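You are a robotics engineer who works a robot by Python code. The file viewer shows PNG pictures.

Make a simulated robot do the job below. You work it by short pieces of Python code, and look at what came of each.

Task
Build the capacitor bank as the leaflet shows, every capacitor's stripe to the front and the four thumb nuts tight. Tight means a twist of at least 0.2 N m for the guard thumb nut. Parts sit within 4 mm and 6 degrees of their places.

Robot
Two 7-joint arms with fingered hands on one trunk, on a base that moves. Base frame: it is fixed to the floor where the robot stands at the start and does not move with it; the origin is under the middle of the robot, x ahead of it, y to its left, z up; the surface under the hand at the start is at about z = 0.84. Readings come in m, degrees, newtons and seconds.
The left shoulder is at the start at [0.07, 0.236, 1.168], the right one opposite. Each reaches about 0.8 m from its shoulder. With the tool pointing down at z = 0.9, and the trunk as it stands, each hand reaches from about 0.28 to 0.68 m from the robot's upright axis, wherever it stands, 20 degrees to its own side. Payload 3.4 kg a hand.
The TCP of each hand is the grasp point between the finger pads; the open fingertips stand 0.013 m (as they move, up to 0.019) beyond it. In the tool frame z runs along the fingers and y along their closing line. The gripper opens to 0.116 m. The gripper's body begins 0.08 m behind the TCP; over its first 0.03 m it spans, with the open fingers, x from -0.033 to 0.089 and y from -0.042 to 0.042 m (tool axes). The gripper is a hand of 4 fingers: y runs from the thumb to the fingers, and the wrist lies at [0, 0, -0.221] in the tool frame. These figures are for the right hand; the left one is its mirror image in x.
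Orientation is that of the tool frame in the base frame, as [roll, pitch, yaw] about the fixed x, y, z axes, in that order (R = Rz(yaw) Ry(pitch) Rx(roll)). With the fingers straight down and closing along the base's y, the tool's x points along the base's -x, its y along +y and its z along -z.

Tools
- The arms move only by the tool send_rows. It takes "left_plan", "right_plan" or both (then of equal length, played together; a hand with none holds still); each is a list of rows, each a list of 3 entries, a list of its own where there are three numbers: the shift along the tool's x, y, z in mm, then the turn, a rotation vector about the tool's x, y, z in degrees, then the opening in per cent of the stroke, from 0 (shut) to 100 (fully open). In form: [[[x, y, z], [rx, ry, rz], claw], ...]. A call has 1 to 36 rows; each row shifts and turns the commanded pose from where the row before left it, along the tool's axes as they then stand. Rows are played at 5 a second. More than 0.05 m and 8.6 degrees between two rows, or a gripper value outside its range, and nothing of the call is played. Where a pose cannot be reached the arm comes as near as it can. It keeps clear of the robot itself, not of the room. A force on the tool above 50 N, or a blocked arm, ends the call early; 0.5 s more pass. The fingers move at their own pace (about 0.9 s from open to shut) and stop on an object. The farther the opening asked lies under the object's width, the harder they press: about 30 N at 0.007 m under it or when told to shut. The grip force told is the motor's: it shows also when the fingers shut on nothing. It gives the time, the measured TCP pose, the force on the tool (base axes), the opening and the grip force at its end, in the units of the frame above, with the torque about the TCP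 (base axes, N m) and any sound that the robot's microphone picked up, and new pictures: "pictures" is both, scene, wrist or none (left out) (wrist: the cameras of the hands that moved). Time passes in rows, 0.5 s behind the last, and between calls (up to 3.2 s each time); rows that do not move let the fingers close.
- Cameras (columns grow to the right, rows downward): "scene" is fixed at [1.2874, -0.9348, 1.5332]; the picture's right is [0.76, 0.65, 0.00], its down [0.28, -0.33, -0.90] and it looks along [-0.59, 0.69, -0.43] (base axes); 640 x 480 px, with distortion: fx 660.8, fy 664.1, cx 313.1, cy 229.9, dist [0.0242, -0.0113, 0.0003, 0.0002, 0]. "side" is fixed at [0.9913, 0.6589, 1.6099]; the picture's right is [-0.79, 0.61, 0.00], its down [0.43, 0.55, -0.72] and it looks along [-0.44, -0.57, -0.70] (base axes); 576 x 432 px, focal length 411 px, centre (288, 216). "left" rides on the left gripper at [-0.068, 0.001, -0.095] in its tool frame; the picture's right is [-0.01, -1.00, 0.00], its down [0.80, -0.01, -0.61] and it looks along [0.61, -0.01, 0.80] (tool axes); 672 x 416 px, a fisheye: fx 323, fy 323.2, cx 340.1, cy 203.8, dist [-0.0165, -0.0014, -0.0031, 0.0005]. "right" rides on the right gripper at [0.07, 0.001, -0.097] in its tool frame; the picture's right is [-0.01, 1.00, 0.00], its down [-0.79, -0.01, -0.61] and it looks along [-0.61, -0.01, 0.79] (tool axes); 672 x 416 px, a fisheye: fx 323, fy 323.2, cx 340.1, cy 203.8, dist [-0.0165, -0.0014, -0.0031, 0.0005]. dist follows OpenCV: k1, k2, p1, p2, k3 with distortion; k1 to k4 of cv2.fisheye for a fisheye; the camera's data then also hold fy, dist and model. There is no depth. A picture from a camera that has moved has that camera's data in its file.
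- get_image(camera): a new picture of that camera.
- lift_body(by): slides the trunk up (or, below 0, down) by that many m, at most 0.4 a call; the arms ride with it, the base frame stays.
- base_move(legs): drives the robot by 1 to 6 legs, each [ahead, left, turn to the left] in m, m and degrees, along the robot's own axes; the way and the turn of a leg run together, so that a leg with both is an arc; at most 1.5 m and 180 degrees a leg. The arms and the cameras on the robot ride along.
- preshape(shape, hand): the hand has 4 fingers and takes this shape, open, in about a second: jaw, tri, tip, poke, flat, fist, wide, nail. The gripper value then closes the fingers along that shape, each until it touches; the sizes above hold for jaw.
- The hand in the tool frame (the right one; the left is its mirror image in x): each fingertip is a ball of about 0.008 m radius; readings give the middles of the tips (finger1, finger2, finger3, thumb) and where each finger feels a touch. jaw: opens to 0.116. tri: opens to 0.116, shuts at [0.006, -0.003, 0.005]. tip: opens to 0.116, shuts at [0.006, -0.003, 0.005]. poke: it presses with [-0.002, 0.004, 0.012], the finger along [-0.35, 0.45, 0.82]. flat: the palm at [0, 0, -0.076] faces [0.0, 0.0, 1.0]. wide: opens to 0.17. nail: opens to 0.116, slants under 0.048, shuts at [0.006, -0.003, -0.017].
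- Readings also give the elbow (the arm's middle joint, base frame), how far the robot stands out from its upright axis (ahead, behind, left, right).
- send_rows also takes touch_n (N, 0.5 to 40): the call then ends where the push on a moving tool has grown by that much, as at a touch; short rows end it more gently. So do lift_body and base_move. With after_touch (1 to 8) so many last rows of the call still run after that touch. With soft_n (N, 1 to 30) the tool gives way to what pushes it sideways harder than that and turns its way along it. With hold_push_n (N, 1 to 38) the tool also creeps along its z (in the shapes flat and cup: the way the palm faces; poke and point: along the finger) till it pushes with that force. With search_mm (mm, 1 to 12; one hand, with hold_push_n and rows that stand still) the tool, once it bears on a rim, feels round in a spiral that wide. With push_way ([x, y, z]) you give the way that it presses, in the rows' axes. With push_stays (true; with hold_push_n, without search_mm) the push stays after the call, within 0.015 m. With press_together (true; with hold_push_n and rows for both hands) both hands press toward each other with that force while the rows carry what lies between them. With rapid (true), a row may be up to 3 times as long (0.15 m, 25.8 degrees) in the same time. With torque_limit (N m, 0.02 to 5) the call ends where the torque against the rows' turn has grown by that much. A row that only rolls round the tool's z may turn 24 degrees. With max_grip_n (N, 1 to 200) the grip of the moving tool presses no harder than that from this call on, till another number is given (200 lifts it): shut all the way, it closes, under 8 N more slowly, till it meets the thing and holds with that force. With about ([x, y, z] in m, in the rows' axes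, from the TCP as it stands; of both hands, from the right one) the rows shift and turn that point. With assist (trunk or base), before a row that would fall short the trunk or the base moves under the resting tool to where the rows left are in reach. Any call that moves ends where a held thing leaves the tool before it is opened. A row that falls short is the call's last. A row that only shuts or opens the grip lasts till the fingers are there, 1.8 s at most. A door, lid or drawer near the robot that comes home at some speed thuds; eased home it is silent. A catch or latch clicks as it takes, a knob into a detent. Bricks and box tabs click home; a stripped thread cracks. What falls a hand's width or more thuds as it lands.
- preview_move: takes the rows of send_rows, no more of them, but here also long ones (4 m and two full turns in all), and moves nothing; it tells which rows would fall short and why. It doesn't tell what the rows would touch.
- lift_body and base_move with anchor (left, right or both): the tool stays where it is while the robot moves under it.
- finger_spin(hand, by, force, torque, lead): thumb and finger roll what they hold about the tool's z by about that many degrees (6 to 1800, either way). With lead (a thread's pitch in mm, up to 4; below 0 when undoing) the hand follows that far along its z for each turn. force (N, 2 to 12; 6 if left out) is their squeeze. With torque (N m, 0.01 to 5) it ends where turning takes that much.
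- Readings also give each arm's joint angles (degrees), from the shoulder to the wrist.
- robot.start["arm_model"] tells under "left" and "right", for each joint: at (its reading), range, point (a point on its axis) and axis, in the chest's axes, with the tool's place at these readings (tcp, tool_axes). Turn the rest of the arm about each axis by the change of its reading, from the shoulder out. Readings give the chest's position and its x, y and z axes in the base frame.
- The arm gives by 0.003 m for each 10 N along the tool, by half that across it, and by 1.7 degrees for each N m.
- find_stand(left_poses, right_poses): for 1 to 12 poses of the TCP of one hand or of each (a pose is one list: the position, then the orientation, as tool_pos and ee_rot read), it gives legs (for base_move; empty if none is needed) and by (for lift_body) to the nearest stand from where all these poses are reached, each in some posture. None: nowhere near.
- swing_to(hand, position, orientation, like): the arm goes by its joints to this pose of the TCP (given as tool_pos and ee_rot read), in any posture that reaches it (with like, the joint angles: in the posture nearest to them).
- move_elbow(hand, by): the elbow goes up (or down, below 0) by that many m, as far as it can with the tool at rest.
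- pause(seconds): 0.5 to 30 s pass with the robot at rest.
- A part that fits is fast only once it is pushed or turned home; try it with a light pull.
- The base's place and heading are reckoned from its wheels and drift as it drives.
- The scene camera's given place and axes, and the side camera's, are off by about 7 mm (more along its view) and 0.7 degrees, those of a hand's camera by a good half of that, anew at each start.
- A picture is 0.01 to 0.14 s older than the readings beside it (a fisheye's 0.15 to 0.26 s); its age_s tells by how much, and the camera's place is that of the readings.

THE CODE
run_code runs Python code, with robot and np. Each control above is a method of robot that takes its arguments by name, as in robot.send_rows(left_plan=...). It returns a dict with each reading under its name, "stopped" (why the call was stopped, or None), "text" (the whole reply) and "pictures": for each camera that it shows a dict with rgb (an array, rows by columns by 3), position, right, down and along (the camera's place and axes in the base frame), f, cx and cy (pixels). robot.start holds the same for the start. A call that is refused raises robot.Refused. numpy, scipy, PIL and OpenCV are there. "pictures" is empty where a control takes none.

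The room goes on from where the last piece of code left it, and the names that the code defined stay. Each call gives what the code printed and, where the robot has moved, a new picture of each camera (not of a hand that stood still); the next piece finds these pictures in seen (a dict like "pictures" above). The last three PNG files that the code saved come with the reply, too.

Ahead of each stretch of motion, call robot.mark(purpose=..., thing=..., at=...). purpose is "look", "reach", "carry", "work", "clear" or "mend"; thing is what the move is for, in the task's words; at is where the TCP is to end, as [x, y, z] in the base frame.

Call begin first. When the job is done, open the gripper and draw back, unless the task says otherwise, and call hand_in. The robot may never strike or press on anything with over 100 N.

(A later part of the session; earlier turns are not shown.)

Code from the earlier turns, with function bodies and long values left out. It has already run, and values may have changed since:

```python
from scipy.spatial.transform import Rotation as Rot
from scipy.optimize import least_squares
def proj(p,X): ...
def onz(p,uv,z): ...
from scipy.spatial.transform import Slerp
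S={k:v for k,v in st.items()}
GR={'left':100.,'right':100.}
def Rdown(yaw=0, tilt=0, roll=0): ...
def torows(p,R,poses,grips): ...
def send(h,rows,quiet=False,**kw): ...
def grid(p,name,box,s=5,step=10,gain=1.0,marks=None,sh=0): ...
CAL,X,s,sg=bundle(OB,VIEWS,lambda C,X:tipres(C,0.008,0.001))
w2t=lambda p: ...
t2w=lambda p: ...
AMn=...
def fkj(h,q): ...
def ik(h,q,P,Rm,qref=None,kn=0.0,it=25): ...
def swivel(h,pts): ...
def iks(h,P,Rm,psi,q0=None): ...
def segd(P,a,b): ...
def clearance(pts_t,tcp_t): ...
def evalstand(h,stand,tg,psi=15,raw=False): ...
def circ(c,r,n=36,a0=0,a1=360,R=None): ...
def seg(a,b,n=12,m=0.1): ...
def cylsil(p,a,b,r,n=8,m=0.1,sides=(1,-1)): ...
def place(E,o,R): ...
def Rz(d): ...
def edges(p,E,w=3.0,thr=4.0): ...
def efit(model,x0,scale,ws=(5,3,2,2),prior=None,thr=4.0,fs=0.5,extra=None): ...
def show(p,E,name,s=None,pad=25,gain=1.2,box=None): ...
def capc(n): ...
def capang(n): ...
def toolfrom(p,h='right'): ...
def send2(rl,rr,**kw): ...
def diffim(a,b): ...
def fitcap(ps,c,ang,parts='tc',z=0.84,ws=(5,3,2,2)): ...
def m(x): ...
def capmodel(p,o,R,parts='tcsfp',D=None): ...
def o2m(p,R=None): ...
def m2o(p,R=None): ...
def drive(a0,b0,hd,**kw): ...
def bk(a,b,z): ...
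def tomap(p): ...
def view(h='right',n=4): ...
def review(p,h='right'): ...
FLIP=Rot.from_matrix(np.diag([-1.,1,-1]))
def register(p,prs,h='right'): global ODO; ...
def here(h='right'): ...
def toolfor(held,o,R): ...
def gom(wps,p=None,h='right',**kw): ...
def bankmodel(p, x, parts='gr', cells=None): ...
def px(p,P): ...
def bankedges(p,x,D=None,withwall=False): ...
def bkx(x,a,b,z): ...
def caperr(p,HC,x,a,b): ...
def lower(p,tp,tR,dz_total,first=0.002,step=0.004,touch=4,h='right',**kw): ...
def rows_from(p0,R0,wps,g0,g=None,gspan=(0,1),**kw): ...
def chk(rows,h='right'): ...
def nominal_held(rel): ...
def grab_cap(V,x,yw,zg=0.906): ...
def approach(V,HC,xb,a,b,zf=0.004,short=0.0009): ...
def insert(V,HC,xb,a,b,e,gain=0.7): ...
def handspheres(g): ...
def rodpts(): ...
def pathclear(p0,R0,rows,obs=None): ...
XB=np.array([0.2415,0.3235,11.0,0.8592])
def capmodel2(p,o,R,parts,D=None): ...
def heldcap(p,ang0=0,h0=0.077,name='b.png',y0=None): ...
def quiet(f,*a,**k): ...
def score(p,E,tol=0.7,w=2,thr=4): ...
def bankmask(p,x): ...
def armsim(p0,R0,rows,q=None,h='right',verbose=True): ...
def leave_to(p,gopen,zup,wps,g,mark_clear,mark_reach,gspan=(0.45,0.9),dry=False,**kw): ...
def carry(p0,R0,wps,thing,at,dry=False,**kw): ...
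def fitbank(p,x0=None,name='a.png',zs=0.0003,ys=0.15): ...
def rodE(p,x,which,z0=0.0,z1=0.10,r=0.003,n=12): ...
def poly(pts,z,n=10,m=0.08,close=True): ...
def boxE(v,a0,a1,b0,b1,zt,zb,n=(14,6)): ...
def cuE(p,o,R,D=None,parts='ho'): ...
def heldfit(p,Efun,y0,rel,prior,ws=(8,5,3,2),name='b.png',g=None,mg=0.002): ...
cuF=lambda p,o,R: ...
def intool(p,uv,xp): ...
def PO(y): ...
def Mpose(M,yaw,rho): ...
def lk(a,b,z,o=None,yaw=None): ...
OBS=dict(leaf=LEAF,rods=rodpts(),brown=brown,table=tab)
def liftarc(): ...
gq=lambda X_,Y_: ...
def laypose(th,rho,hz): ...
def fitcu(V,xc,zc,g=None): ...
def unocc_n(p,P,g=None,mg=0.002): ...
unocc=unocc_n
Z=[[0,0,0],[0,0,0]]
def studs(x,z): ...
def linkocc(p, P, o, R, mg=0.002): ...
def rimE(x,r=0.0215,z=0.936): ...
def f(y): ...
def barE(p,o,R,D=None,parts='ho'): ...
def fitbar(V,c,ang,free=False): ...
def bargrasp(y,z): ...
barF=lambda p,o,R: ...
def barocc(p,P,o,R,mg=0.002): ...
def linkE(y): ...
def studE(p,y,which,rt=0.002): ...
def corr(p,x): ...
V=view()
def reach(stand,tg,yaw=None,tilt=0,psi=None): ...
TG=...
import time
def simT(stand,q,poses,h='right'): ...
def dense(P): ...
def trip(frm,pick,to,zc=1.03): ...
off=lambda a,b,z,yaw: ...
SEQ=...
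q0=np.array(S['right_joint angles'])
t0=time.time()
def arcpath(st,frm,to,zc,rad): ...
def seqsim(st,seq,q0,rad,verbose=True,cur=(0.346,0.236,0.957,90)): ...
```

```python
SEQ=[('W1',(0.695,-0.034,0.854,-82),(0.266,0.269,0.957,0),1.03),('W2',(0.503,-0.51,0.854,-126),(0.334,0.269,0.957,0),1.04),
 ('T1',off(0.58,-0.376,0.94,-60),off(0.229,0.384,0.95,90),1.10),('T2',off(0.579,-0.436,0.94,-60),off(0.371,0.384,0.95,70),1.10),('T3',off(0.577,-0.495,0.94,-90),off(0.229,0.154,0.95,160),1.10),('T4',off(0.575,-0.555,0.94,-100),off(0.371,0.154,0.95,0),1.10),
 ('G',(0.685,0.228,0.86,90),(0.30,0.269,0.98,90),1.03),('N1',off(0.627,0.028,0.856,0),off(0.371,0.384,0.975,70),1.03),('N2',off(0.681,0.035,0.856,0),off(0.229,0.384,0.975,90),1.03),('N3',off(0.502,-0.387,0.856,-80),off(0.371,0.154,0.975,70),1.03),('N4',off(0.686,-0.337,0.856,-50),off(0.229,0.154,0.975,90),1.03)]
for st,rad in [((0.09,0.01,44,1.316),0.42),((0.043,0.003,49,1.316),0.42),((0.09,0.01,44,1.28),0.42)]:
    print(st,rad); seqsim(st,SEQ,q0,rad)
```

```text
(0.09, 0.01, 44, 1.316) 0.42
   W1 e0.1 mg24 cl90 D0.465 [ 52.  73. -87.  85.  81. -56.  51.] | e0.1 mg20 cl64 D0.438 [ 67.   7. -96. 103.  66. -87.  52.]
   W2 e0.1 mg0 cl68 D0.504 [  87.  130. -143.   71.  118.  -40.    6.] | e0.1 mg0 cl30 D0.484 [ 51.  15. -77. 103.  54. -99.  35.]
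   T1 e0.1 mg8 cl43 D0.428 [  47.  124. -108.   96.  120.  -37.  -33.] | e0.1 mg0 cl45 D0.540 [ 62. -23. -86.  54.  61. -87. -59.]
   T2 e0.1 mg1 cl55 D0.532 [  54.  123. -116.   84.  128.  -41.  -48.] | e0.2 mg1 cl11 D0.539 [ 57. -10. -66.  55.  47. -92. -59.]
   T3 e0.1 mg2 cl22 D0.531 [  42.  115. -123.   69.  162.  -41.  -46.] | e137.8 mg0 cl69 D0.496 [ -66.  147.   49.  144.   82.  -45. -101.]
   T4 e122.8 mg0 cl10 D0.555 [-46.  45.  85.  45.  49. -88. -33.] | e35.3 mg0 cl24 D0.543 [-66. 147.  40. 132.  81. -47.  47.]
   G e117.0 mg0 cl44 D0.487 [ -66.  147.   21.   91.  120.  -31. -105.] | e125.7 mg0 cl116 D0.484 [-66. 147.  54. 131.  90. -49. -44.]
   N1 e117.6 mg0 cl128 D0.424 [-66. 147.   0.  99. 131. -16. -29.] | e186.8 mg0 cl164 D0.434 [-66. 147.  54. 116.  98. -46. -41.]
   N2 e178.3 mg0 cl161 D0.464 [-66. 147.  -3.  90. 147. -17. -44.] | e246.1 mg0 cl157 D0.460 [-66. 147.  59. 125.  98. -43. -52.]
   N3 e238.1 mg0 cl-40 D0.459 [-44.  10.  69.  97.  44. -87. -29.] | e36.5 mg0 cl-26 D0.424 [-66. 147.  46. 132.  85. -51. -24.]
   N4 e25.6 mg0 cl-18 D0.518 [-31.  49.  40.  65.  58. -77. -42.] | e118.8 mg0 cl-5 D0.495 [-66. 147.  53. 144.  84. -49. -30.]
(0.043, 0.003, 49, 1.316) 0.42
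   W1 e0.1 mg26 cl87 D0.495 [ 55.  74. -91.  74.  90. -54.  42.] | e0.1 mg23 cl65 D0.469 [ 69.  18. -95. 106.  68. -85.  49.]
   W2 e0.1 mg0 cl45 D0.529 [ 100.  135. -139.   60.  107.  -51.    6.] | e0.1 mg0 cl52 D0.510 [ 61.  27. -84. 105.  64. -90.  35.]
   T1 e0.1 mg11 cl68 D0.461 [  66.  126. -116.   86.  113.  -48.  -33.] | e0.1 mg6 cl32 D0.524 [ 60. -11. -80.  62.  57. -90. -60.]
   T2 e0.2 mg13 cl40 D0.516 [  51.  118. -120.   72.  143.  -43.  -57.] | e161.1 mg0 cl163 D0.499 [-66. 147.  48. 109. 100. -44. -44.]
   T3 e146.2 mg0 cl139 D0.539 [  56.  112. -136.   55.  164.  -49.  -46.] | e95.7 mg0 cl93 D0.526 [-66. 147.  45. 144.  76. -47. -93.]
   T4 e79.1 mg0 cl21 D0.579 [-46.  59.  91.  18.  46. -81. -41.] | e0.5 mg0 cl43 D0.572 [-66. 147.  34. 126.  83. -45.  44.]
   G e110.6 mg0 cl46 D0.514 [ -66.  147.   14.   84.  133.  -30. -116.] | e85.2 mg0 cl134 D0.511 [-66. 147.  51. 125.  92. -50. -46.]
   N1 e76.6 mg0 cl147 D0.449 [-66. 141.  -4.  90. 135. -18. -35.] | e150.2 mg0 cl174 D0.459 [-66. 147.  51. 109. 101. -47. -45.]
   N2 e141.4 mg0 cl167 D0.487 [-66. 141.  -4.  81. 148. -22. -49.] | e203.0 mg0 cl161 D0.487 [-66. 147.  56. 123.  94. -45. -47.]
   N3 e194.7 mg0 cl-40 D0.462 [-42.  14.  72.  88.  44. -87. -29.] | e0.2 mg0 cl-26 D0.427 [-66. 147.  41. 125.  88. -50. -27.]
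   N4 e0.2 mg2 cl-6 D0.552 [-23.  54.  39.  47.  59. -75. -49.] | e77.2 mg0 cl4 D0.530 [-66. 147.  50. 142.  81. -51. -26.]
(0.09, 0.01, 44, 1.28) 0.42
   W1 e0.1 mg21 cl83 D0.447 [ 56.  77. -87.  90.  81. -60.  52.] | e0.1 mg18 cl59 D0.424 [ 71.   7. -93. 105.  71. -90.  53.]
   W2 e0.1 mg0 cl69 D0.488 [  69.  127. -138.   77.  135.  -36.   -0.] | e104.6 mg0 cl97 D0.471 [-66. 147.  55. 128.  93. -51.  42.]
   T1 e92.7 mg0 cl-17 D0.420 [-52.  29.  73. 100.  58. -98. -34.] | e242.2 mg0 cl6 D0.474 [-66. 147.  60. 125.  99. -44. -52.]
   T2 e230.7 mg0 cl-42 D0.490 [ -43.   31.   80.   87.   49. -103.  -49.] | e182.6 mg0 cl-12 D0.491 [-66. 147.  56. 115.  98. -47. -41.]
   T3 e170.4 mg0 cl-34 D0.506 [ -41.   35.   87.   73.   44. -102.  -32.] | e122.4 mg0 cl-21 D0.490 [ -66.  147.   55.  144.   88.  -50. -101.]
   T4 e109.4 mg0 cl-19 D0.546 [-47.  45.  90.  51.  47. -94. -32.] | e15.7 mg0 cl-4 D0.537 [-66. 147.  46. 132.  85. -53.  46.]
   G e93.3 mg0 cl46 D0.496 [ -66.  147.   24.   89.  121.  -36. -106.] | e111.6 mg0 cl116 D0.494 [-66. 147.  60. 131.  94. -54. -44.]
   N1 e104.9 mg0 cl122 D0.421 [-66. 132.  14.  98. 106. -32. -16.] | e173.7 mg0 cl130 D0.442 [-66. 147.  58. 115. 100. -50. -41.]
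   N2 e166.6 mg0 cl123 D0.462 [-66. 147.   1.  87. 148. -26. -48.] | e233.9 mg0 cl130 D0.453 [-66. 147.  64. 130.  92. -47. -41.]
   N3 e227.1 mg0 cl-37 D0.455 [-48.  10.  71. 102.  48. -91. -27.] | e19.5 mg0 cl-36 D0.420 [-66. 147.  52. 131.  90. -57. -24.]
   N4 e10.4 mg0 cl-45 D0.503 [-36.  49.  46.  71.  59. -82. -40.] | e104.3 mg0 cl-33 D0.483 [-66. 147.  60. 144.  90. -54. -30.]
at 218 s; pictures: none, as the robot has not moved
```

```python
def qat(st,cur,psi,q0):
    a0,b0,hd,zc=st; Rb=Rz(hd); o=np.array([a0,b0,zc-0.003])+Rb.apply([0.002,0,0])
    return iks('right',Rb.inv().apply(np.array(cur[:3])-o),(Rb.inv()*Rdown(cur[3])).as_matrix(),psi,q0)[0]
cur=(0.346,0.236,0.957,90)
print('psi now',swivel('right',fkj('right',q0)[2]))
for st in [(0.09,0.01,44,1.316),(0.08,0.0,44,1.35)]:
  for psi in (10,25):
    print(st,psi); seqsim(st,SEQ,qat(st,cur,psi,q0),0.40)
```

```text
psi now -6.3014331622694035
(0.09, 0.01, 44, 1.316) 10
   W1 e0.1 mg24 cl121 D0.465 [  80.   70. -123.   85.   90.  -48.   52.] | e0.2 mg24 cl124 D0.438 [  88.    1. -113.  103.   83.  -68.   57.]
   W2 e0.1 mg0 cl67 D0.504 [  87.  131. -143.   71.  118.  -40.    6.] | e0.1 mg0 cl30 D0.484 [ 52.  15. -77. 103.  54. -99.  35.]
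   T1 e0.1 mg8 cl44 D0.428 [  47.  124. -108.   96.  120.  -37.  -33.] | e0.1 mg0 cl45 D0.540 [ 62. -23. -86.  54.  61. -87. -59.]
   T2 e0.1 mg1 cl55 D0.532 [  54.  123. -116.   84.  128.  -41.  -48.] | e0.2 mg1 cl11 D0.539 [ 57. -10. -66.  55.  47. -92. -59.]
   T3 e0.1 mg2 cl22 D0.531 [  42.  115. -123.   69.  162.  -41.  -46.] | e137.8 mg0 cl69 D0.496 [ -66.  147.   49.  144.   82.  -45. -101.]
   T4 e122.8 mg0 cl11 D0.555 [-46.  45.  85.  45.  50. -88. -33.] | e35.3 mg0 cl26 D0.543 [-66. 147.  40. 132.  81. -47.  47.]
   G e117.0 mg0 cl44 D0.487 [ -66.  147.   21.   91.  120.  -31. -105.] | e125.7 mg0 cl116 D0.484 [-66. 147.  54. 131.  90. -49. -44.]
   N1 e117.6 mg0 cl128 D0.420 [-66. 147.   0.  99. 131. -16. -29.] | e186.8 mg0 cl164 D0.434 [-66. 147.  54. 116.  98. -46. -41.]
   N2 e178.3 mg0 cl161 D0.464 [-66. 147.  -3.  90. 147. -17. -44.] | e246.1 mg0 cl157 D0.460 [-66. 147.  59. 125.  98. -43. -52.]
   N3 e238.1 mg0 cl-41 D0.459 [-45.  10.  68.  97.  44. -86. -29.] | e36.5 mg0 cl-26 D0.404 [-66. 147.  46. 132.  85. -51. -24.]
   N4 e25.6 mg0 cl-15 D0.518 [-32.  50.  39.  65.  59. -76. -42.] | e118.8 mg0 cl-2 D0.495 [-66. 147.  53. 144.  84. -49. -30.]
(0.09, 0.01, 44, 1.316) 25
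   W1 e0.0 mg0 cl130 D0.465 [  96.   64. -146.   85.  100.  -40.   51.] | e0.2 mg0 cl152 D0.438 [ 102.   -6. -123.  103.   96.  -54.   57.]
   W2 e0.2 mg0 cl17 D0.504 [  87.  131. -143.   71.  118.  -40.    6.] | e0.1 mg0 cl30 D0.484 [ 52.  15. -77. 103.  54. -99.  35.]
   T1 e0.1 mg8 cl44 D0.428 [  47.  124. -108.   96.  120.  -37.  -33.] | e0.1 mg0 cl45 D0.540 [ 62. -23. -86.  54.  61. -87. -59.]
   T2 e0.1 mg1 cl55 D0.532 [  54.  123. -116.   84.  128.  -41.  -48.] | e0.2 mg1 cl11 D0.539 [ 57. -10. -66.  55.  47. -92. -59.]
   T3 e0.1 mg2 cl22 D0.531 [  42.  115. -123.   69.  162.  -41.  -46.] | e137.8 mg0 cl69 D0.496 [ -66.  147.   49.  144.   82.  -45. -101.]
   T4 e122.8 mg0 cl11 D0.555 [-46.  45.  85.  45.  50. -88. -33.] | e35.3 mg0 cl26 D0.543 [-66. 147.  40. 132.  81. -47.  47.]
   G e117.0 mg0 cl44 D0.487 [ -66.  147.   21.   91.  120.  -31. -105.] | e125.7 mg0 cl116 D0.484 [-66. 147.  54. 131.  90. -49. -44.]
   N1 e117.6 mg0 cl128 D0.420 [-66. 147.   0.  99. 131. -16. -29.] | e186.8 mg0 cl164 D0.434 [-66. 147.  54. 116.  98. -46. -41.]
   N2 e178.3 mg0 cl161 D0.464 [-66. 147.  -3.  90. 147. -17. -44.] | e246.1 mg0 cl157 D0.460 [-66. 147.  59. 125.  98. -43. -52.]
   N3 e238.1 mg0 cl-41 D0.459 [-45.  10.  68.  97.  44. -86. -29.] | e36.5 mg0 cl-26 D0.404 [-66. 147.  46. 132.  85. -51. -24.]
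   N4 e25.6 mg0 cl-15 D0.518 [-32.  50.  39.  65.  59. -76. -42.] | e118.8 mg0 cl-2 D0.495 [-66. 147.  53. 144.  84. -49. -30.]
(0.08, 0.0, 44, 1.35) 10
   W1 e0.1 mg27 cl124 D0.493 [  73.   63. -120.   75.   94.  -44.   48.] | e0.1 mg24 cl124 D0.463 [  83.    1. -114.   97.   80.  -67.   54.]
   W2 e0.1 mg0 cl62 D0.518 [ 103.  134. -145.   65.  102.  -45.   10.] | e0.1 mg0 cl77 D0.495 [ 65.  15. -95.  96.  65. -82.  38.]
   T1 e0.1 mg13 cl95 D0.442 [  70.  122. -120.   92.  103.  -43.  -25.] | e27.3 mg0 cl69 D0.553 [ 62. -23. -92.  47.  65. -80. -60.]
   T2 e13.4 mg0 cl68 D0.546 [  61.  118. -122.   80.  125.  -40.  -46.] | e0.1 mg9 cl49 D0.559 [ 60. -14. -73.  42.  53. -83. -63.]
   T3 e0.2 mg0 cl57 D0.549 [  47.  109. -129.   65.  164.  -39.  -45.] | e151.1 mg0 cl71 D0.501 [-66. 147.  43. 144.  74. -42. -98.]
   T4 e133.8 mg0 cl40 D0.562 [-44.  47.  77.  40.  54. -82. -32.] | e57.1 mg0 cl31 D0.546 [-66. 147.  35. 129.  79. -41.  45.]
   G e148.9 mg0 cl41 D0.481 [ -66.  147.   19.   92.  119.  -27. -105.] | e142.3 mg0 cl114 D0.479 [-66. 147.  50. 130.  88. -45. -45.]
   N1 e133.0 mg0 cl126 D0.432 [-66. 133.   8.  97.  97. -22.  -4.] | e205.9 mg0 cl170 D0.444 [-66. 147.  51. 117.  93. -42. -38.]
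   N2 e196.8 mg0 cl194 D0.471 [-66. 147.  -1.  92. 142. -18. -41.] | e261.3 mg0 cl165 D0.465 [-66. 147.  55. 124.  97. -40. -53.]
   N3 e252.3 mg0 cl63 D0.469 [  48.  106. -134.   91.  150.  -11.  -38.] | e56.2 mg0 cl51 D0.412 [-66. 147.  40. 129.  83. -45. -26.]
   N4 e43.7 mg0 cl15 D0.538 [-24.  52.  29.  55.  61. -71. -43.] | e132.4 mg0 cl31 D0.511 [-66. 147.  47. 144.  77. -45. -28.]
(0.08, 0.0, 44, 1.35) 25
   W1 e0.2 mg2 cl130 D0.493 [  86.   57. -142.   75.  107.  -37.   46.] | e0.1 mg0 cl148 D0.463 [  97.   -7. -126.   97.   93.  -52.   55.]
   W2 e0.2 mg0 cl62 D0.518 [ 103.  134. -145.   65.  102.  -45.   10.] | e0.1 mg0 cl77 D0.495 [ 65.  15. -95.  96.  65. -82.  38.]
   T1 e0.1 mg13 cl95 D0.442 [  70.  122. -120.   92.  103.  -43.  -25.] | e27.2 mg0 cl69 D0.553 [ 62. -23. -92.  47.  65. -80. -60.]
   T2 e13.4 mg0 cl68 D0.546 [  61.  118. -122.   80.  125.  -40.  -46.] | e0.1 mg9 cl49 D0.559 [ 60. -14. -73.  42.  53. -83. -63.]
   T3 e0.2 mg0 cl57 D0.549 [  47.  109. -129.   65.  164.  -39.  -45.] | e151.1 mg0 cl71 D0.501 [-66. 147.  43. 144.  74. -42. -98.]
   T4 e133.8 mg0 cl40 D0.562 [-44.  47.  77.  40.  54. -82. -32.] | e57.1 mg0 cl31 D0.546 [-66. 147.  35. 129.  79. -41.  45.]
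   G e148.9 mg0 cl41 D0.481 [ -66.  147.   19.   92.  119.  -27. -105.] | e142.3 mg0 cl114 D0.479 [-66. 147.  50. 130.  88. -45. -45.]
   N1 e133.0 mg0 cl126 D0.432 [-66. 133.   8.  97.  97. -22.  -4.] | e205.9 mg0 cl170 D0.444 [-66. 147.  51. 117.  93. -42. -38.]
   N2 e196.8 mg0 cl194 D0.471 [-66. 147.  -1.  92. 142. -18. -41.] | e261.3 mg0 cl165 D0.465 [-66. 147.  55. 124.  97. -40. -53.]
   N3 e252.3 mg0 cl63 D0.469 [  48.  106. -134.   91.  150.  -11.  -38.] | e56.2 mg0 cl51 D0.412 [-66. 147.  40. 129.  83. -45. -26.]
   N4 e43.7 mg0 cl15 D0.538 [-24.  52.  29.  55.  61. -71. -43.] | e132.4 mg0 cl31 D0.511 [-66. 147.  47. 144.  77. -45. -28.]
at 218 s; pictures: none, as the robot has not moved
```

```python
cW1=(X['W1a']+X['W1b'])/2; u=X['W1a']-X['W1b']; aW1=np.degrees(np.arctan2(u[1],u[0])); print(cW1,aW1)
tp=np.r_[cW1[:2],0.895]; tR=Rdown(aW1)
wps=[(np.r_[V['tp'][:2],1.015],V['tR'],0.025),(t2w([0.55,0.13,1.03]),tR,0.10),(np.r_[tp[:2],0.96],tR,0.05),(tp,tR)]
rows=rows_from(V['tp'],V['tR'],wps,27,36,(0.4,0.8),w=8.2); chk(rows); cl=pathclear(V['tp'],V['tR'],rows,OBS); ac,q=armsim(V['tp'],V['tR'],rows); print(len(rows))
assert cl['leaf'][0]>20 and ac>0.03 and cl['rods'][0]>10
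robot.mark(purpose='reach',thing='white block',at=[float(v) for v in m2o(np.r_[cW1[:2],0.854])])
r=send('right',rows)
V=view(); grid(V,'a.png',(240,60,460,260),s=5,marks=proj(V,np.array([X['W1a'],X['W1b']])))
```

```text
[0.6883 0.103  0.8502] 108.99002148784346
clearance mm,row,sphere {'leaf': (58, 3, 28), 'rods': (43, 3, 18), 'brown': (72, 14, 28), 'table': (38, 14, 6)}
arm clearance mm 81 row 0 Dmax 0.475 q end [  65.   79.  -97.   81.   90.  -58. -136.] psi 21 elbow [ 0.5121 -0.2177  1.2764]
15
t 222.1 stopped None
right pos [0.6869, 0.1192, 0.8924] rot [-179.8, 0.0, -70.0] F [-0.1, 0.3, 0.3] T [-0.02, 0.02, 0.01] w 0.0415 gf 0.0 q [63.7, 78.2, -96.6, 79.8, 90.2, -57.0, -136.3] elb [0.5454, -0.1005, 1.2801]
  > right joints allow a turn about the tool's z of: [300.0, -30.0]
at 222 s; pictures: scene, right, side, a.png
```

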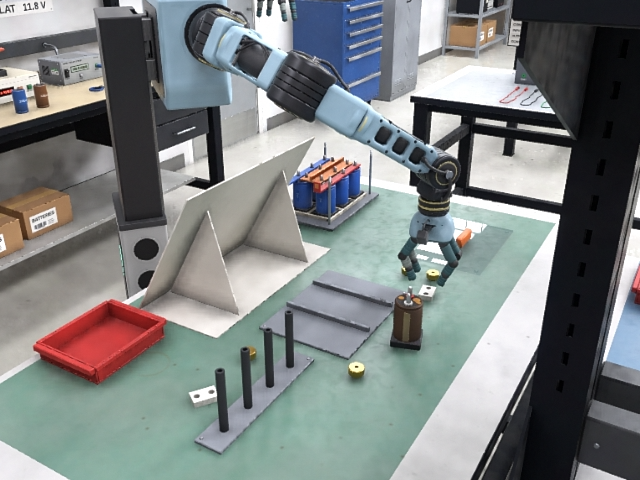

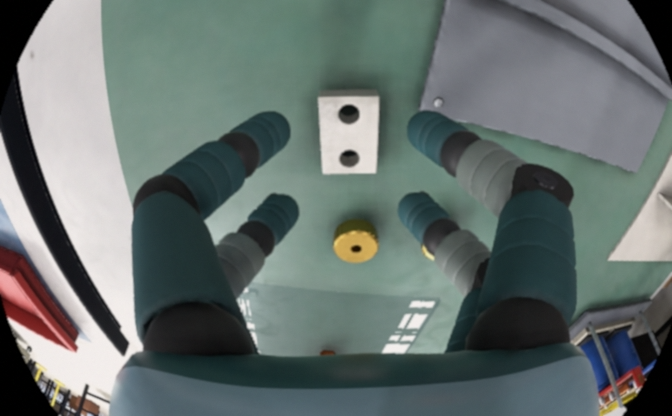

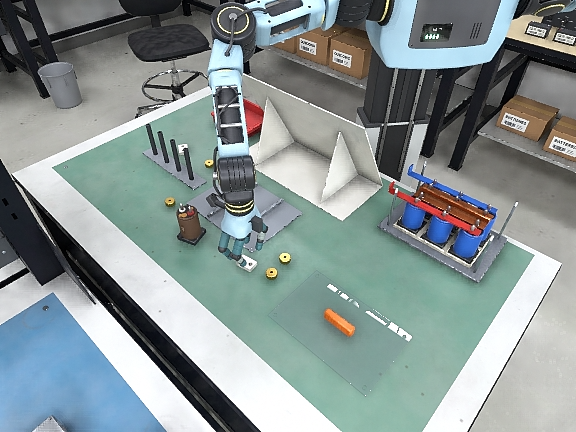

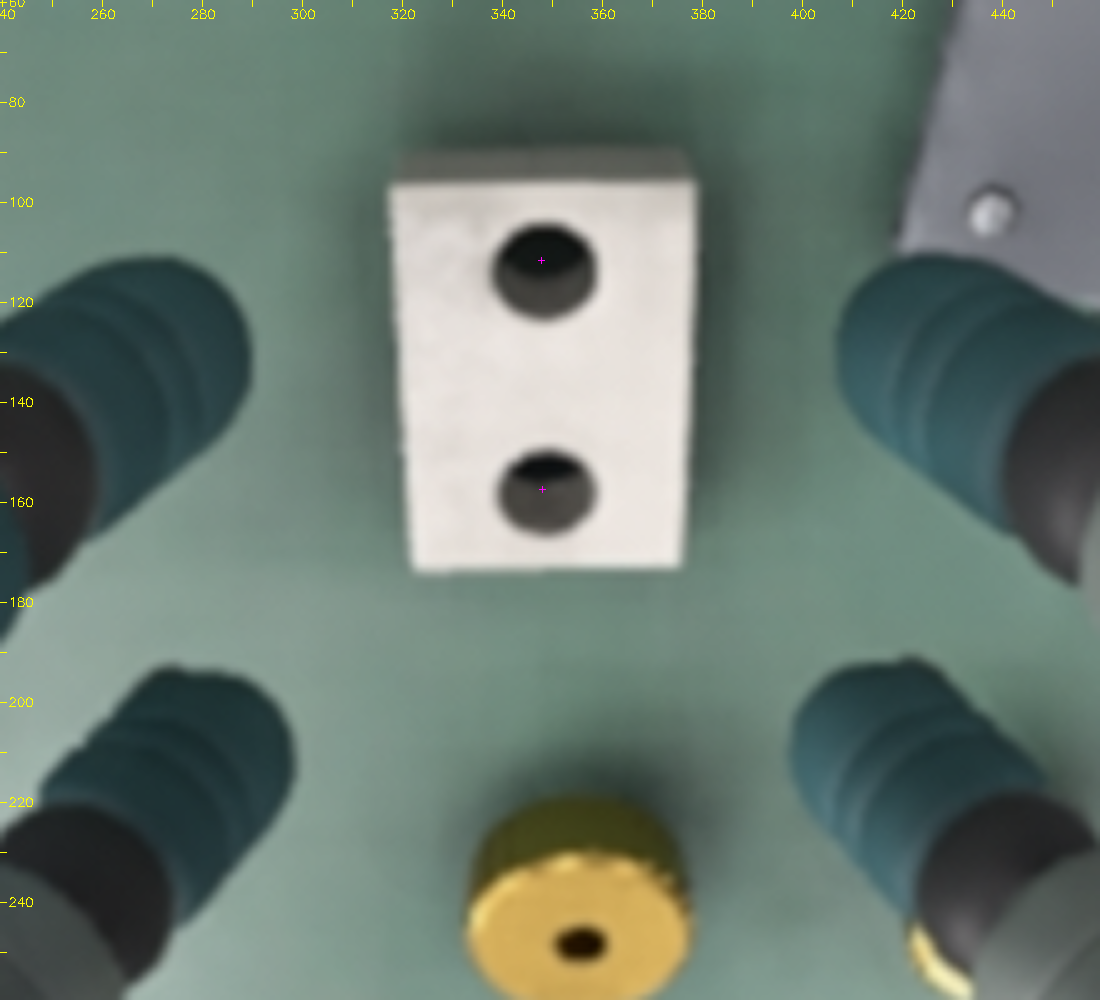

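```python
BLK=dict(hl=0.021,hw=0.014,t=0.010,rh=0.005)
def blkE(p,o,R,D=None,bottom=True):
    """long axis = local y"""
    D=D or BLK; v=R.inv().apply(p['position']-o)
    E=[poly([(-D['hw'],-D['hl']),(D['hw'],-D['hl']),(D['hw'],D['hl']),(-D['hw'],D['hl'])],0,10,0.08)]
    for b in(-0.012,0.012): E.append(circ([0,b,0],D['rh'],16))
    if bottom:
        for s_ in(-1,1):
            if s_*v[1]>D['hl']+0.01: E.append(seg([-D['hw'],s_*D['hl'],-D['t']],[D['hw'],s_*D['hl'],-D['t']],8))
    return place(np.vstack(E),o,R)
def fitblk(V,c,ang,free=False,ws=(6,4,2,2)):
    y=np.r_[c,ang,BLK['hl'],BLK['hw'],BLK['t'],BLK['rh']]
    def E(y): return blkE(V,y[:3],Rz(y[3]),dict(hl=y[4],hw=y[5],t=y[6],rh=y[7]))
    mk=unocc(V,E(y))
    y=efit(lambda y:[(V,E(y)[mk])],y,[1e-3]*3+[1]+[1e-3]*4,ws,prior=[.01,.01,.003,5]+([.004]*4 if free else [1e-5]*4)); print(y,w2t(y[:3])); return y,E(y)[mk]
yW,E=fitblk(V,cW1,aW1-90,True); print('in tool',V['tR'].inv().apply(yW[:3]-V['tp']),V['tp'])
def nutE(p,c,r=0.013,h=0.016,rh=0.003):
    az=np.degrees(np.arctan2(*(p['position']-c)[[1,0]]))
    return np.vstack([circ(c,r,20,az+75,az+285),circ(c-[0,0,h],r,12,az-70,az+70),circ(c,rh,12)])
c0=onz(V,(355.5,248.3),0.856)[0] if np.ndim(onz(V,(355.5,248.3),0.856))>1 else onz(V,(355.5,248.3),0.856)
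yn=efit(lambda y:[(V,nutE(V,np.r_[y[:2],yW[2]-yW[6]+y[3]],y[2],y[3],y[4]))],np.r_[c0[:2],0.013,0.016,0.003],[1e-3]*5,(4,3,2)); print('nut',yn,w2t(np.r_[yn[:2],0]))
show(V,np.vstack([E,nutE(V,np.r_[yn[:2],yW[2]-yW[6]+yn[3]],*yn[2:])]),'a.png')
```

```text
fit n=88/80 med|r|=0.08 inl=1.00 sd [0.0001 0.0004 0.0008 0.1972 0.0001 0.0001 0.0004 0.0001]
[ 0.6877  0.1039  0.8499 19.3485  0.021   0.0141  0.0106  0.0049] [ 0.6947 -0.0329  0.8499]
in tool [-0.0018  0.0008  0.0425] [0.689  0.1023 0.8924]
fit n=43/44 med|r|=0.18 inl=0.84 sd [0.0002 0.0004 0.0001 0.0004 0.0001]
nut [0.6622 0.1659 0.0124 0.0196 0.0028] [0.6818 0.0329 0.    ]
a.png box (292, 64, 403, 287) s 4.0358744394618835
at 222 s; pictures: a.png
```

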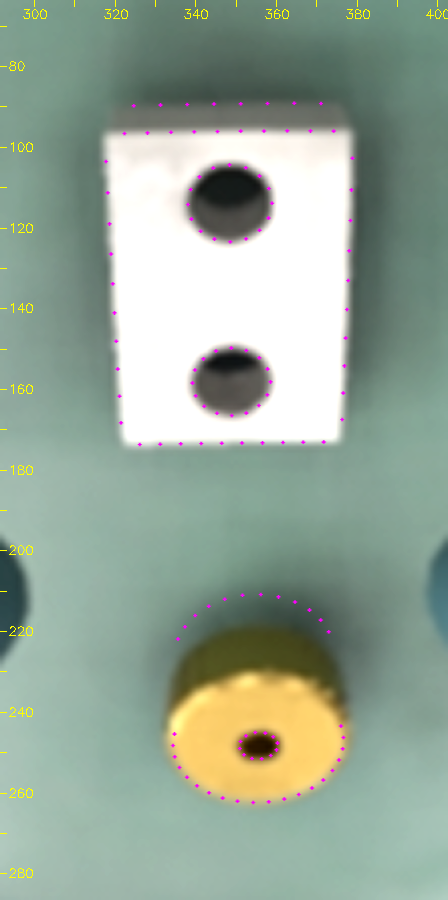

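```python
BLK.update(rh=0.0049)
def grab_blk(V,yW,g=31):
    it=V['tR'].inv().apply(yW[:3]-V['tp']); yaw=yW[3]+90
    tp=np.r_[V['tp'][:2]+0.9*(yW[:2]-V['tp'][:2]),yW[2]-0.010+0.0140]; tR=Rdown(yaw); dz=V['tp'][2]-tp[2]
    poses=[(np.r_[V['tp'][:2]+(tp[:2]-V['tp'][:2])*f,tp[2]+dz*k],Slerp([0,1],Rot.concatenate([V['tR'],tR]))(f)) for f,k in((0.5,0.72),(0.9,0.42),(1,0.2))]
    r=send('right',torows(V['tp'],V['tR'],poses,[GR['right'],g,g])+[[[0,0,dz*100],[0,0,0],g],[[0,0,dz*100],[0,0,0],g]],touch_n=2.5)
    V=view(); y,E=fitblk(V,yW[:3],yW[3],ws=(4,3,2)); it=V['tR'].inv().apply(y[:3]-V['tp']); print('in tool',it); show(V,E,'a.png')
    return V,y,it
V,yW1,it=grab_blk(V,yW)
blkF=lambda p,o,R:blkE(p,o,R,bottom=False)
def close_blk(it):
    r=send('right',[Z+[0],Z+[0]],max_grip_n=8)
    robot.mark(purpose='carry',thing='white block',at=[float(v) for v in m2o(bkx(XB,-0.034,0,0.097))])
    r=send('right',[[[0,0,-4],[0,0,0],0],[[0,0,-8],[0,0,0],0],[[0,0,-10],[0,0,0],0]])
    V=view(); H,y=heldfit(V,blkF,[it[0],0,it[2]-0.001,0,0,0],-90,[.005,.003,.003,5,5,3]); print(S['right_fingertips']); return V,H,y
if abs(it[0])<0.0016 and abs(it[1])<0.002 and it[2]<0.0045: V,HW,yw=close_blk(it)
```

```text
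t 224.1 stopped None
right pos [0.6847, 0.1194, 0.8541] rot [-179.9, 0.0, -69.5] F [0.4, -0.1, -0.7] T [0.0, 0.05, 0.04] w 0.0361 gf 0.1 q [59.3, 73.5, -97.4, 74.2, 91.5, -52.0, -137.8] elb [0.5495, -0.0826, 1.2647]
  > right joints allow a turn about the tool's z of: [310.0, -30.0]
fit n=88/80 med|r|=0.12 inl=1.00 sd [0.0001 0.0001 0.0002 0.169  0.     0.     0.     0.    ]
[ 0.6887  0.1043  0.8481 19.1959  0.021   0.014   0.01    0.0049] [ 0.6958 -0.0327  0.8481]
in tool [ 0.0006 -0.0022  0.0066]
a.png box (278, 86, 406, 239) s 5.882352941176471
at 224 s; pictures: scene, right, side, a.png
```

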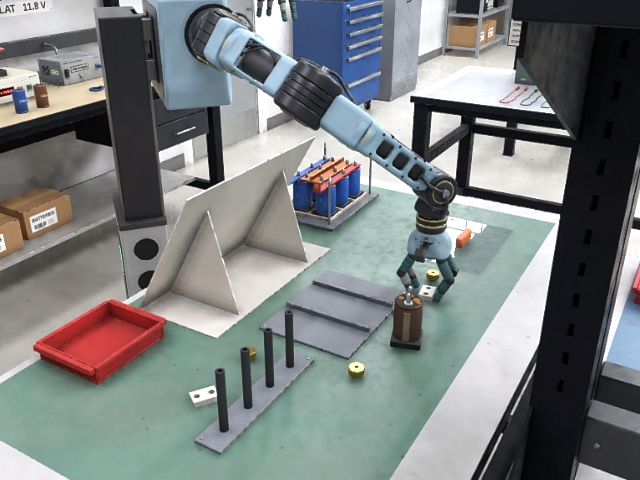

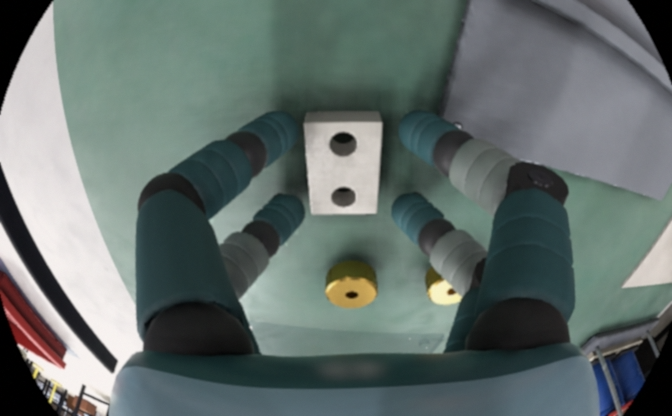

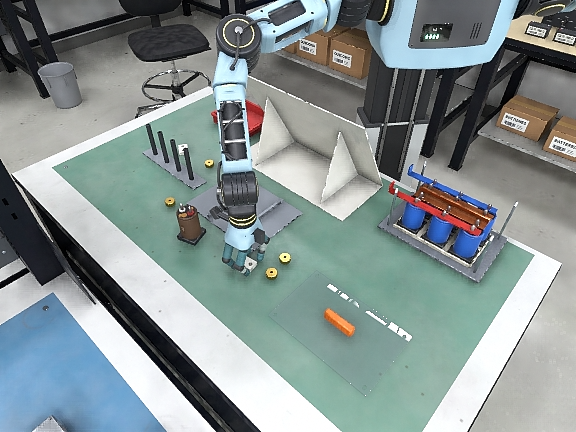

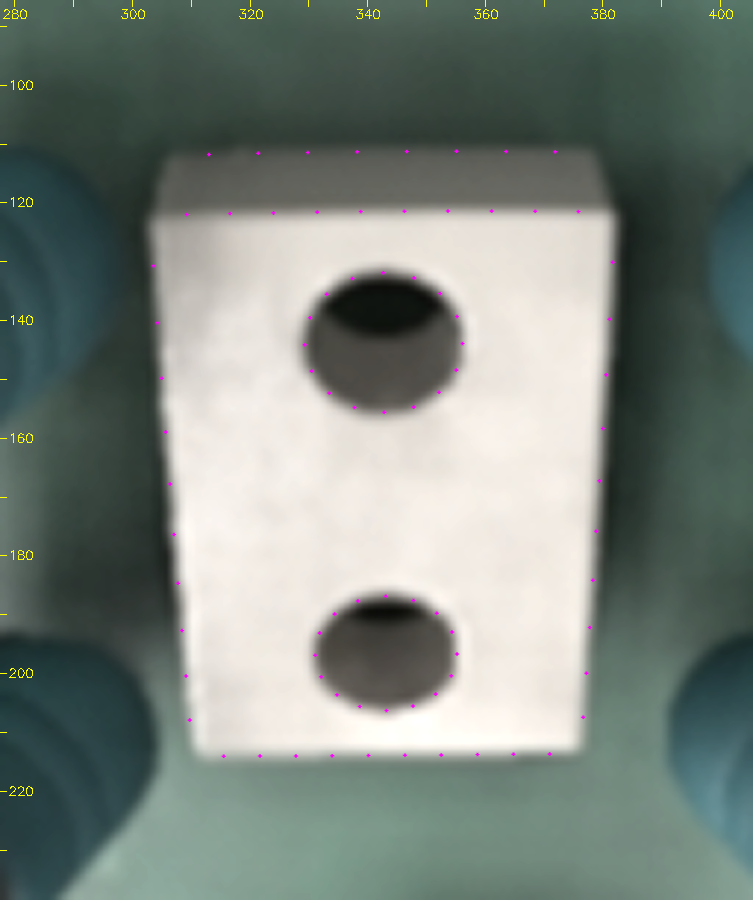

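```python
r=send('right',[[[0.3,-1.6,1.8],[0,0,0],31],[[0,0,1.7],[0,0,0],31]],touch_n=2.5)
V=view(); yW1,E=fitblk(V,yW1[:3],yW1[3],ws=(4,3,2)); it=V['tR'].inv().apply(yW1[:3]-V['tp']); print('in tool',it)
if abs(it[0])<0.0016 and abs(it[1])<0.002 and it[2]<0.0045: V,HW,yw=close_blk(it)
```

```text
t 225.2 stopped stopped in row 2 (right hand): the force on the tool changed by as much as was asked; the commanded pose now lies on the row's line, as far along as the tool got
right pos [0.6852, 0.1192, 0.8536] rot [-179.9, 0.0, -69.5] F [-0.1, 1.3, 2.4] T [-0.04, -0.02, 0.02] w 0.0362 gf 0.0 q [59.1, 73.4, -97.2, 73.9, 91.6, -51.9, -138.0] elb [0.5491, -0.0858, 1.2629]
  > right joints allow a turn about the tool's z of: [310.0, -30.0]
  > stopped in row 2 (right hand): the force on the tool changed by as much as was asked; the commanded pose now lies on the row's line, as far along as the tool got
fit n=88/80 med|r|=0.13 inl=1.00 sd [0.0001 0.0001 0.0002 0.1659 0.     0.     0.     0.    ]
[ 0.6892  0.1041  0.8502 19.2618  0.021   0.014   0.01    0.0049] [ 0.6962 -0.0329  0.8502]
in tool [ 0.0007 -0.0022  0.0039]
at 225 s; pictures: scene, side
```

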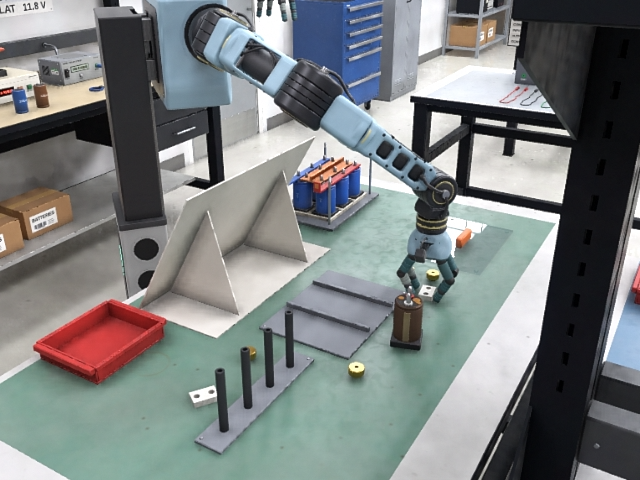

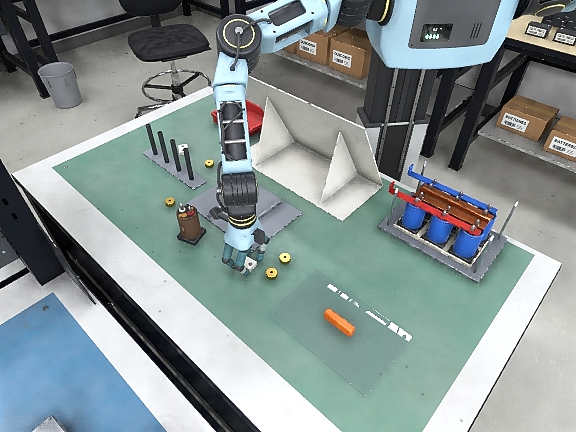

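```python
V,HW,yw=close_blk(it)
```

```text
t 226.2 stopped None
right pos [0.6856, 0.1184, 0.8545] rot [-179.9, 0.0, -69.5] F [-0.6, 0.0, 2.0] T [-0.03, 0.0, 0.01] w 0.0236 gf 7.7 q [59.1, 73.4, -97.2, 73.9, 91.6, -52.0, -138.1] elb [0.5491, -0.0858, 1.2629]
  > right joints allow a turn about the tool's z of: [310.0, -30.0]
t 227.5 stopped None
right pos [0.6858, 0.1204, 0.8747] rot [-179.8, 0.0, -69.5] F [-0.1, 0.3, -0.5] T [0.0, 0.01, 0.0] w 0.0255 gf 8.3 q [60.9, 76.1, -95.9, 77.3, 90.5, -54.9, -137.2] elb [0.5486, -0.091, 1.2689]
  > right joints allow a turn about the tool's z of: [310.0, -30.0]
fit n=64/58 med|r|=0.11 inl=1.00 sd [0.0003 0.     0.0004 0.4132 0.8797 0.2227]
fit n=64/58 med|r|=0.11 inl=0.98 sd [0.0003 0.0001 0.0005 0.4642 0.9232 0.2812]
held [-0.0005  0.0002  0.0041 -0.1723 -1.098   0.0746]
b.png box (286, 101, 412, 244) s 6.293706293706293
[[0.0187, 0.02, 0.0046], [-0.0185, 0.0199, 0.0039], [-0.0187, -0.0188, 0.0038], [0.0178, -0.0187, 0.0036]]
at 227 s; pictures: scene, right, side, b.png
```

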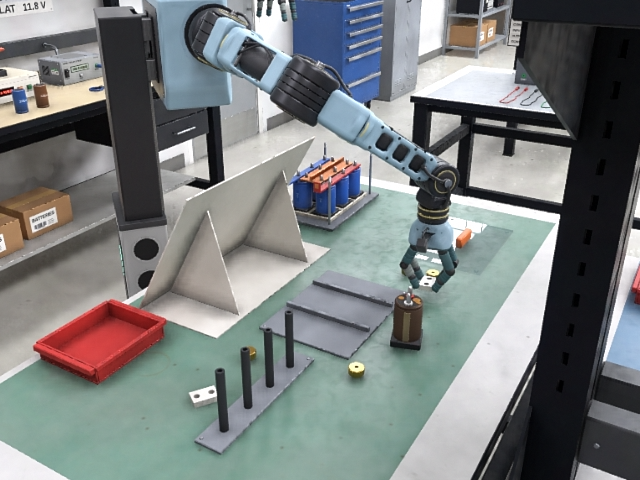

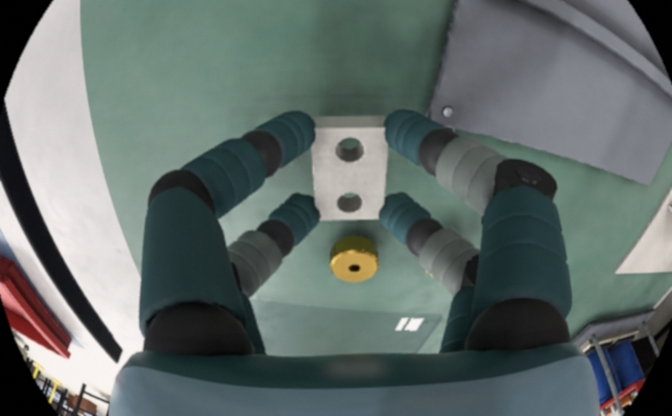

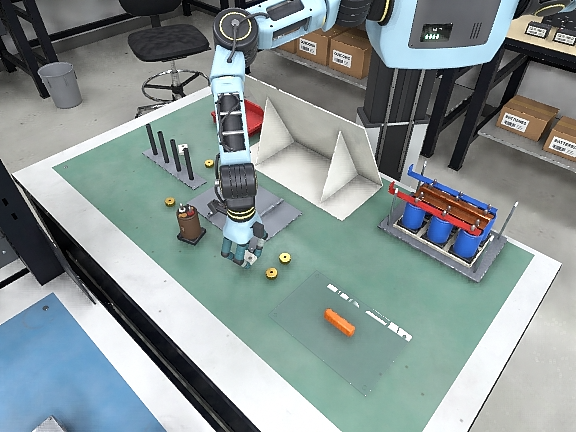

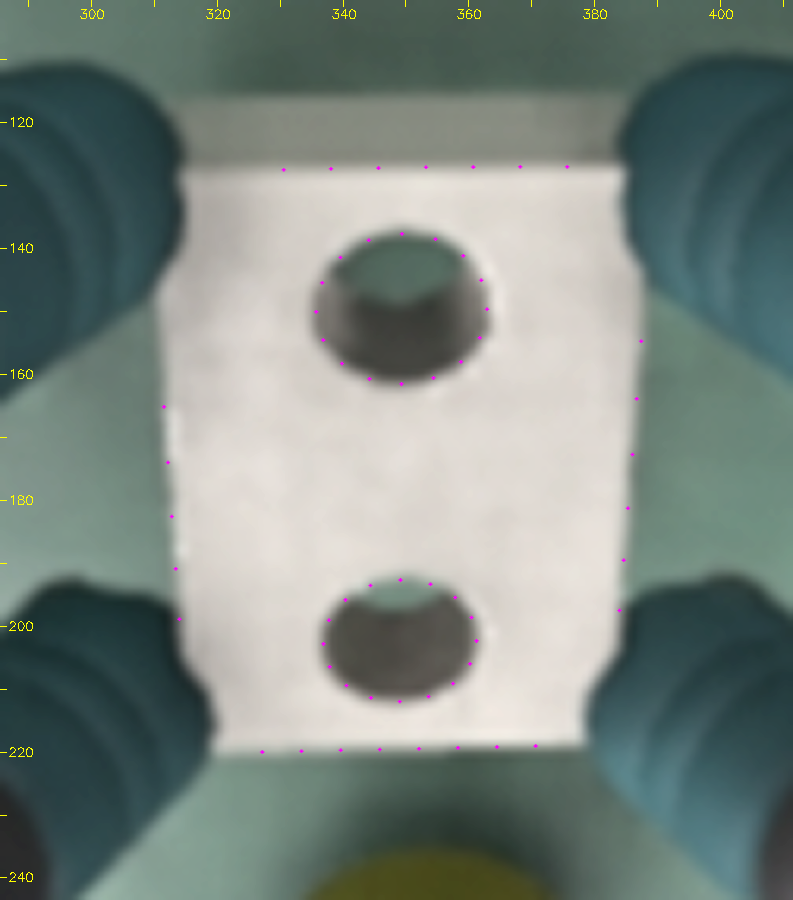

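```python
VN2=V
XB2=np.array([0.2410,0.3222,11.0,0.8600])
def hover_blk(V,HW,yw,a,via):
    Hl=(HW[0],FLIP*Rz(-90+yw[5]))
    tp,tR=toolfor(Hl,np.r_[bkx(XB2,a,-0.001,0)[:2],0.979],Rz(XB2[2]+90)); print(w2t(tp))
    wps=via(tR)+[(np.r_[tp[:2],1.015],tR,0.025),(tp,tR)]
    return carry(V['tp'],V['tR'],wps,'white block',tp-[0,0,0.025],v=0.04)
r=hover_blk(V,HW,yw,-0.034,lambda tR:[(np.r_[V['tp'][:2],0.95],V['tR'],0.04),(t2w([0.50,0.22,1.03]),Rdown(160),0.10)])
V=view(); HW,yw=heldfit(V,blkF,yw,-90,[.005,.003,.003,5,5,3],name=None); grid(V,'a.png',(100,0,600,350),s=2.5,marks=proj(V,studs(XB2,0.957)))
```

```text
[0.2659 0.2681 0.9831]
rows 18
clearance mm,row,sphere {'leaf': (130, 11, 24), 'rods': (78, 17, 9)}
arm clearance mm 89 row 17 Dmax 0.476 q end [  74.   18.  -96.  109.   72.  -85. -129.] psi -7 elbow [0.4824 0.0564 1.2403]
t 232.6 stopped None
right pos [0.2047, 0.319, 0.9819] rot [179.7, 0.4, 12.1] F [0.1, 0.3, -0.8] T [-0.03, 0.02, 0.01] w 0.0258 gf 7.9 q [74.1, 19.8, -95.4, 109.1, 72.5, -84.8, -129.6] elb [0.4622, 0.1542, 1.2388]
  > right joints allow a turn about the tool's z of: [320.0, -40.0]
fit n=65/59 med|r|=0.26 inl=0.89 sd [0.0003 0.     0.0004 0.4227 0.8793 0.2236]
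fit n=63/59 med|r|=0.25 inl=0.92 sd [0.0004 0.0001 0.0006 0.6173 1.1042 0.281 ]
held [ 0.     -0.0003  0.0032 -0.711  -1.9073  0.1759]
at 233 s; pictures: scene, right, side, a.png
```

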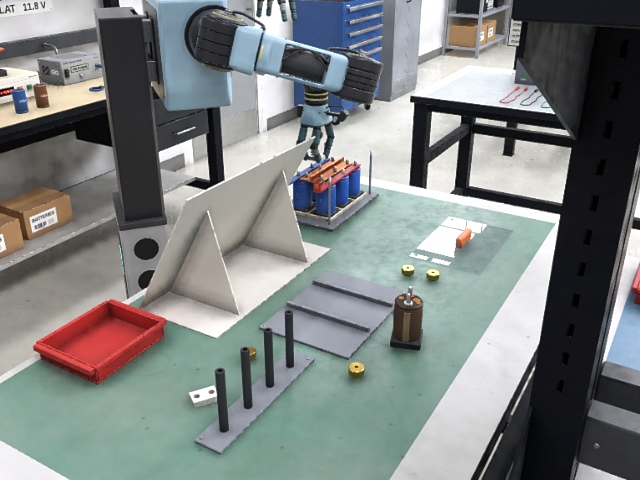

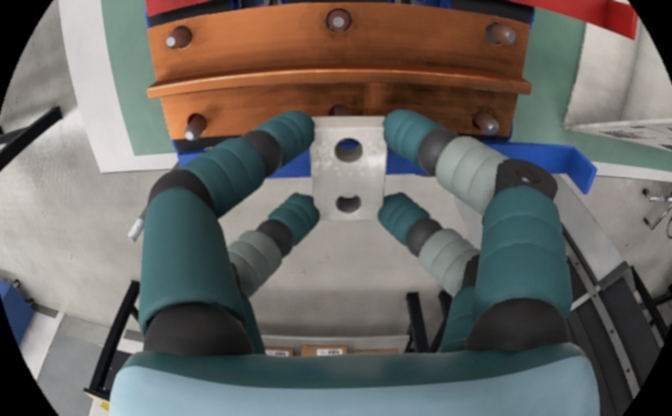

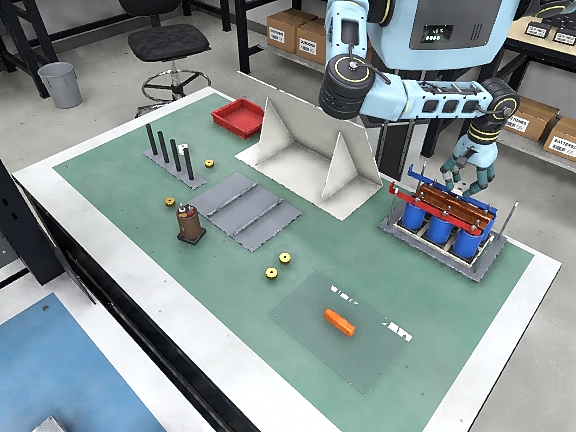

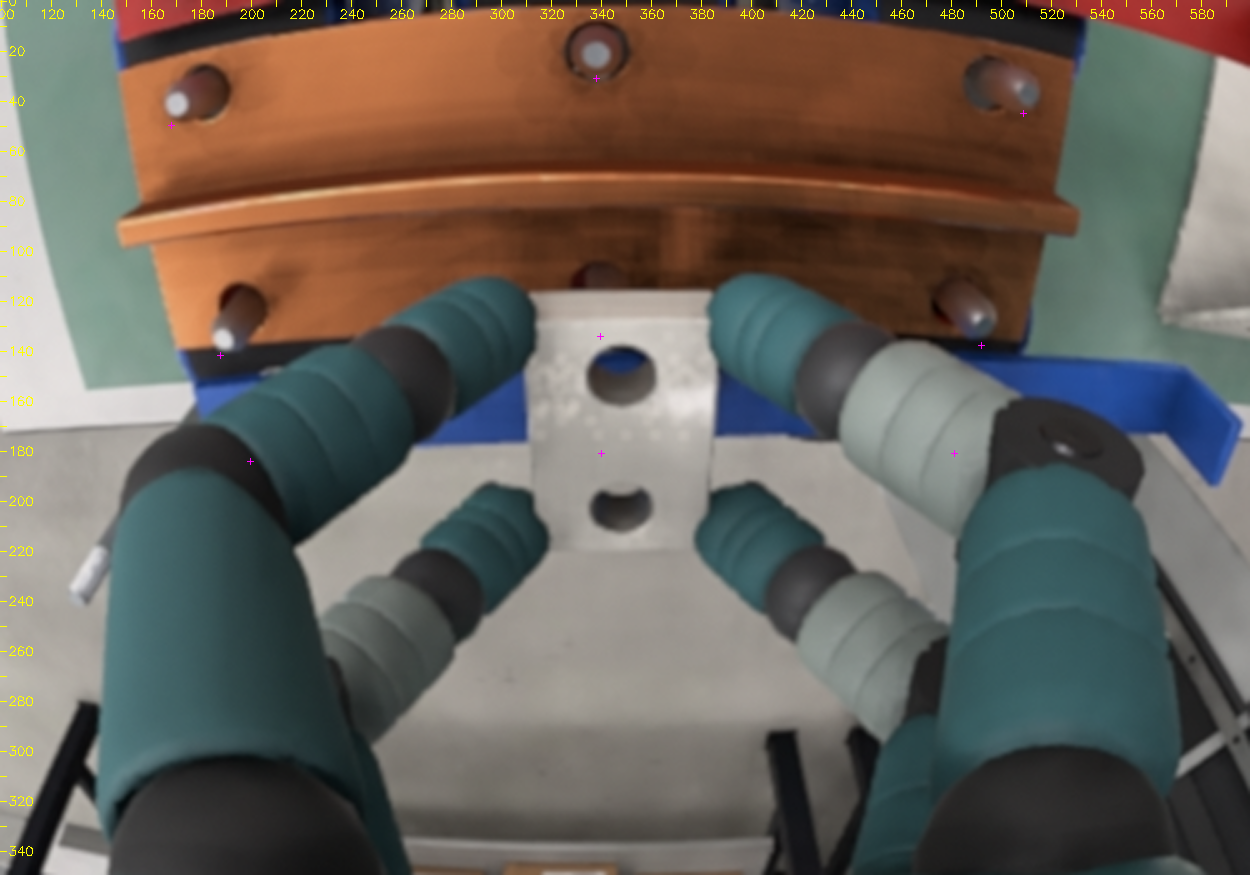

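```python
def studfit(V,obs,z0=0.957,sz=0.002):
    def f(y): return np.r_[(proj(V,np.array([bkx(np.r_[y[:2],y[3],0],a,b,y[2]) for (a,b),uv in obs]))-np.array([uv for _,uv in obs])).ravel(),(y[2]-z0)/sz]
    s=least_squares(f,np.r_[XB2[:2],z0,XB2[2]],x_scale=[1e-3,1e-3,1e-3,1]); print('tips',s.x,s.fun.round(1)); return s.x
px_=lambda X_,Y_,s,x0,y0:((X_+.5)/s-.5+x0,(Y_+.5)/s-.5+y0)
obs=[((0.022,0.07),px_(176,103,2.5,100,0)),((0.022,0),px_(595,55,2.5,100,0)),((0.022,-0.07),px_(1023,93,2.5,100,0)),((-0.022,0.07),px_(224,339,2.5,100,0)),((-0.022,-0.07),px_(981,318,2.5,100,0))]
y0=studfit(V,obs); wh=[o[0] for o in obs]
ys=efit(lambda y:[(V,studE(V,y,wh))],y0,[1e-3]*3+[1],(2,2,1.5),prior=[.01,.01,.001,0.3]); print('studs',ys)
oW=V['tp']+V['tR'].apply(HW[0]); RW=V['tR']*HW[1]; print(oW,RW.as_euler('xyz',degrees=True),V['tp'])
xs=np.r_[ys[:2],ys[3],0]
for a,b in((-0.046,0.012),(-0.022,-0.012)): print(a,Rz(-ys[3]).apply(oW+RW.apply([0,b,-0.01])-bkx(xs,a,0,ys[2]))*1000)
show(V,studE(V,ys,wh),'a.png',box=(130,0,560,230),s=3)
```

```text
tips [ 0.2444  0.3225  0.9548 11.3552] [-0.3  1.2  0.8  0.2 -0.6 -1.2 -0.4 -1.5  0.6  1.5 -1.1]
fit n=84/100 med|r|=0.40 inl=0.71 sd [0.0001 0.0001 0.0002 0.0521]
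studs [ 0.2444  0.3225  0.9546 11.1037]
[0.2127 0.3135 0.9794] [ -0.3939  -1.6019 101.0643] [0.2127 0.3133 0.9826]
-0.046 [ 1.1815 -2.4019 14.7182]
-0.022 [ 1.1809 -2.423  14.8831]
a.png box (130, 0, 560, 230) s 3
at 233 s; pictures: a.png
```

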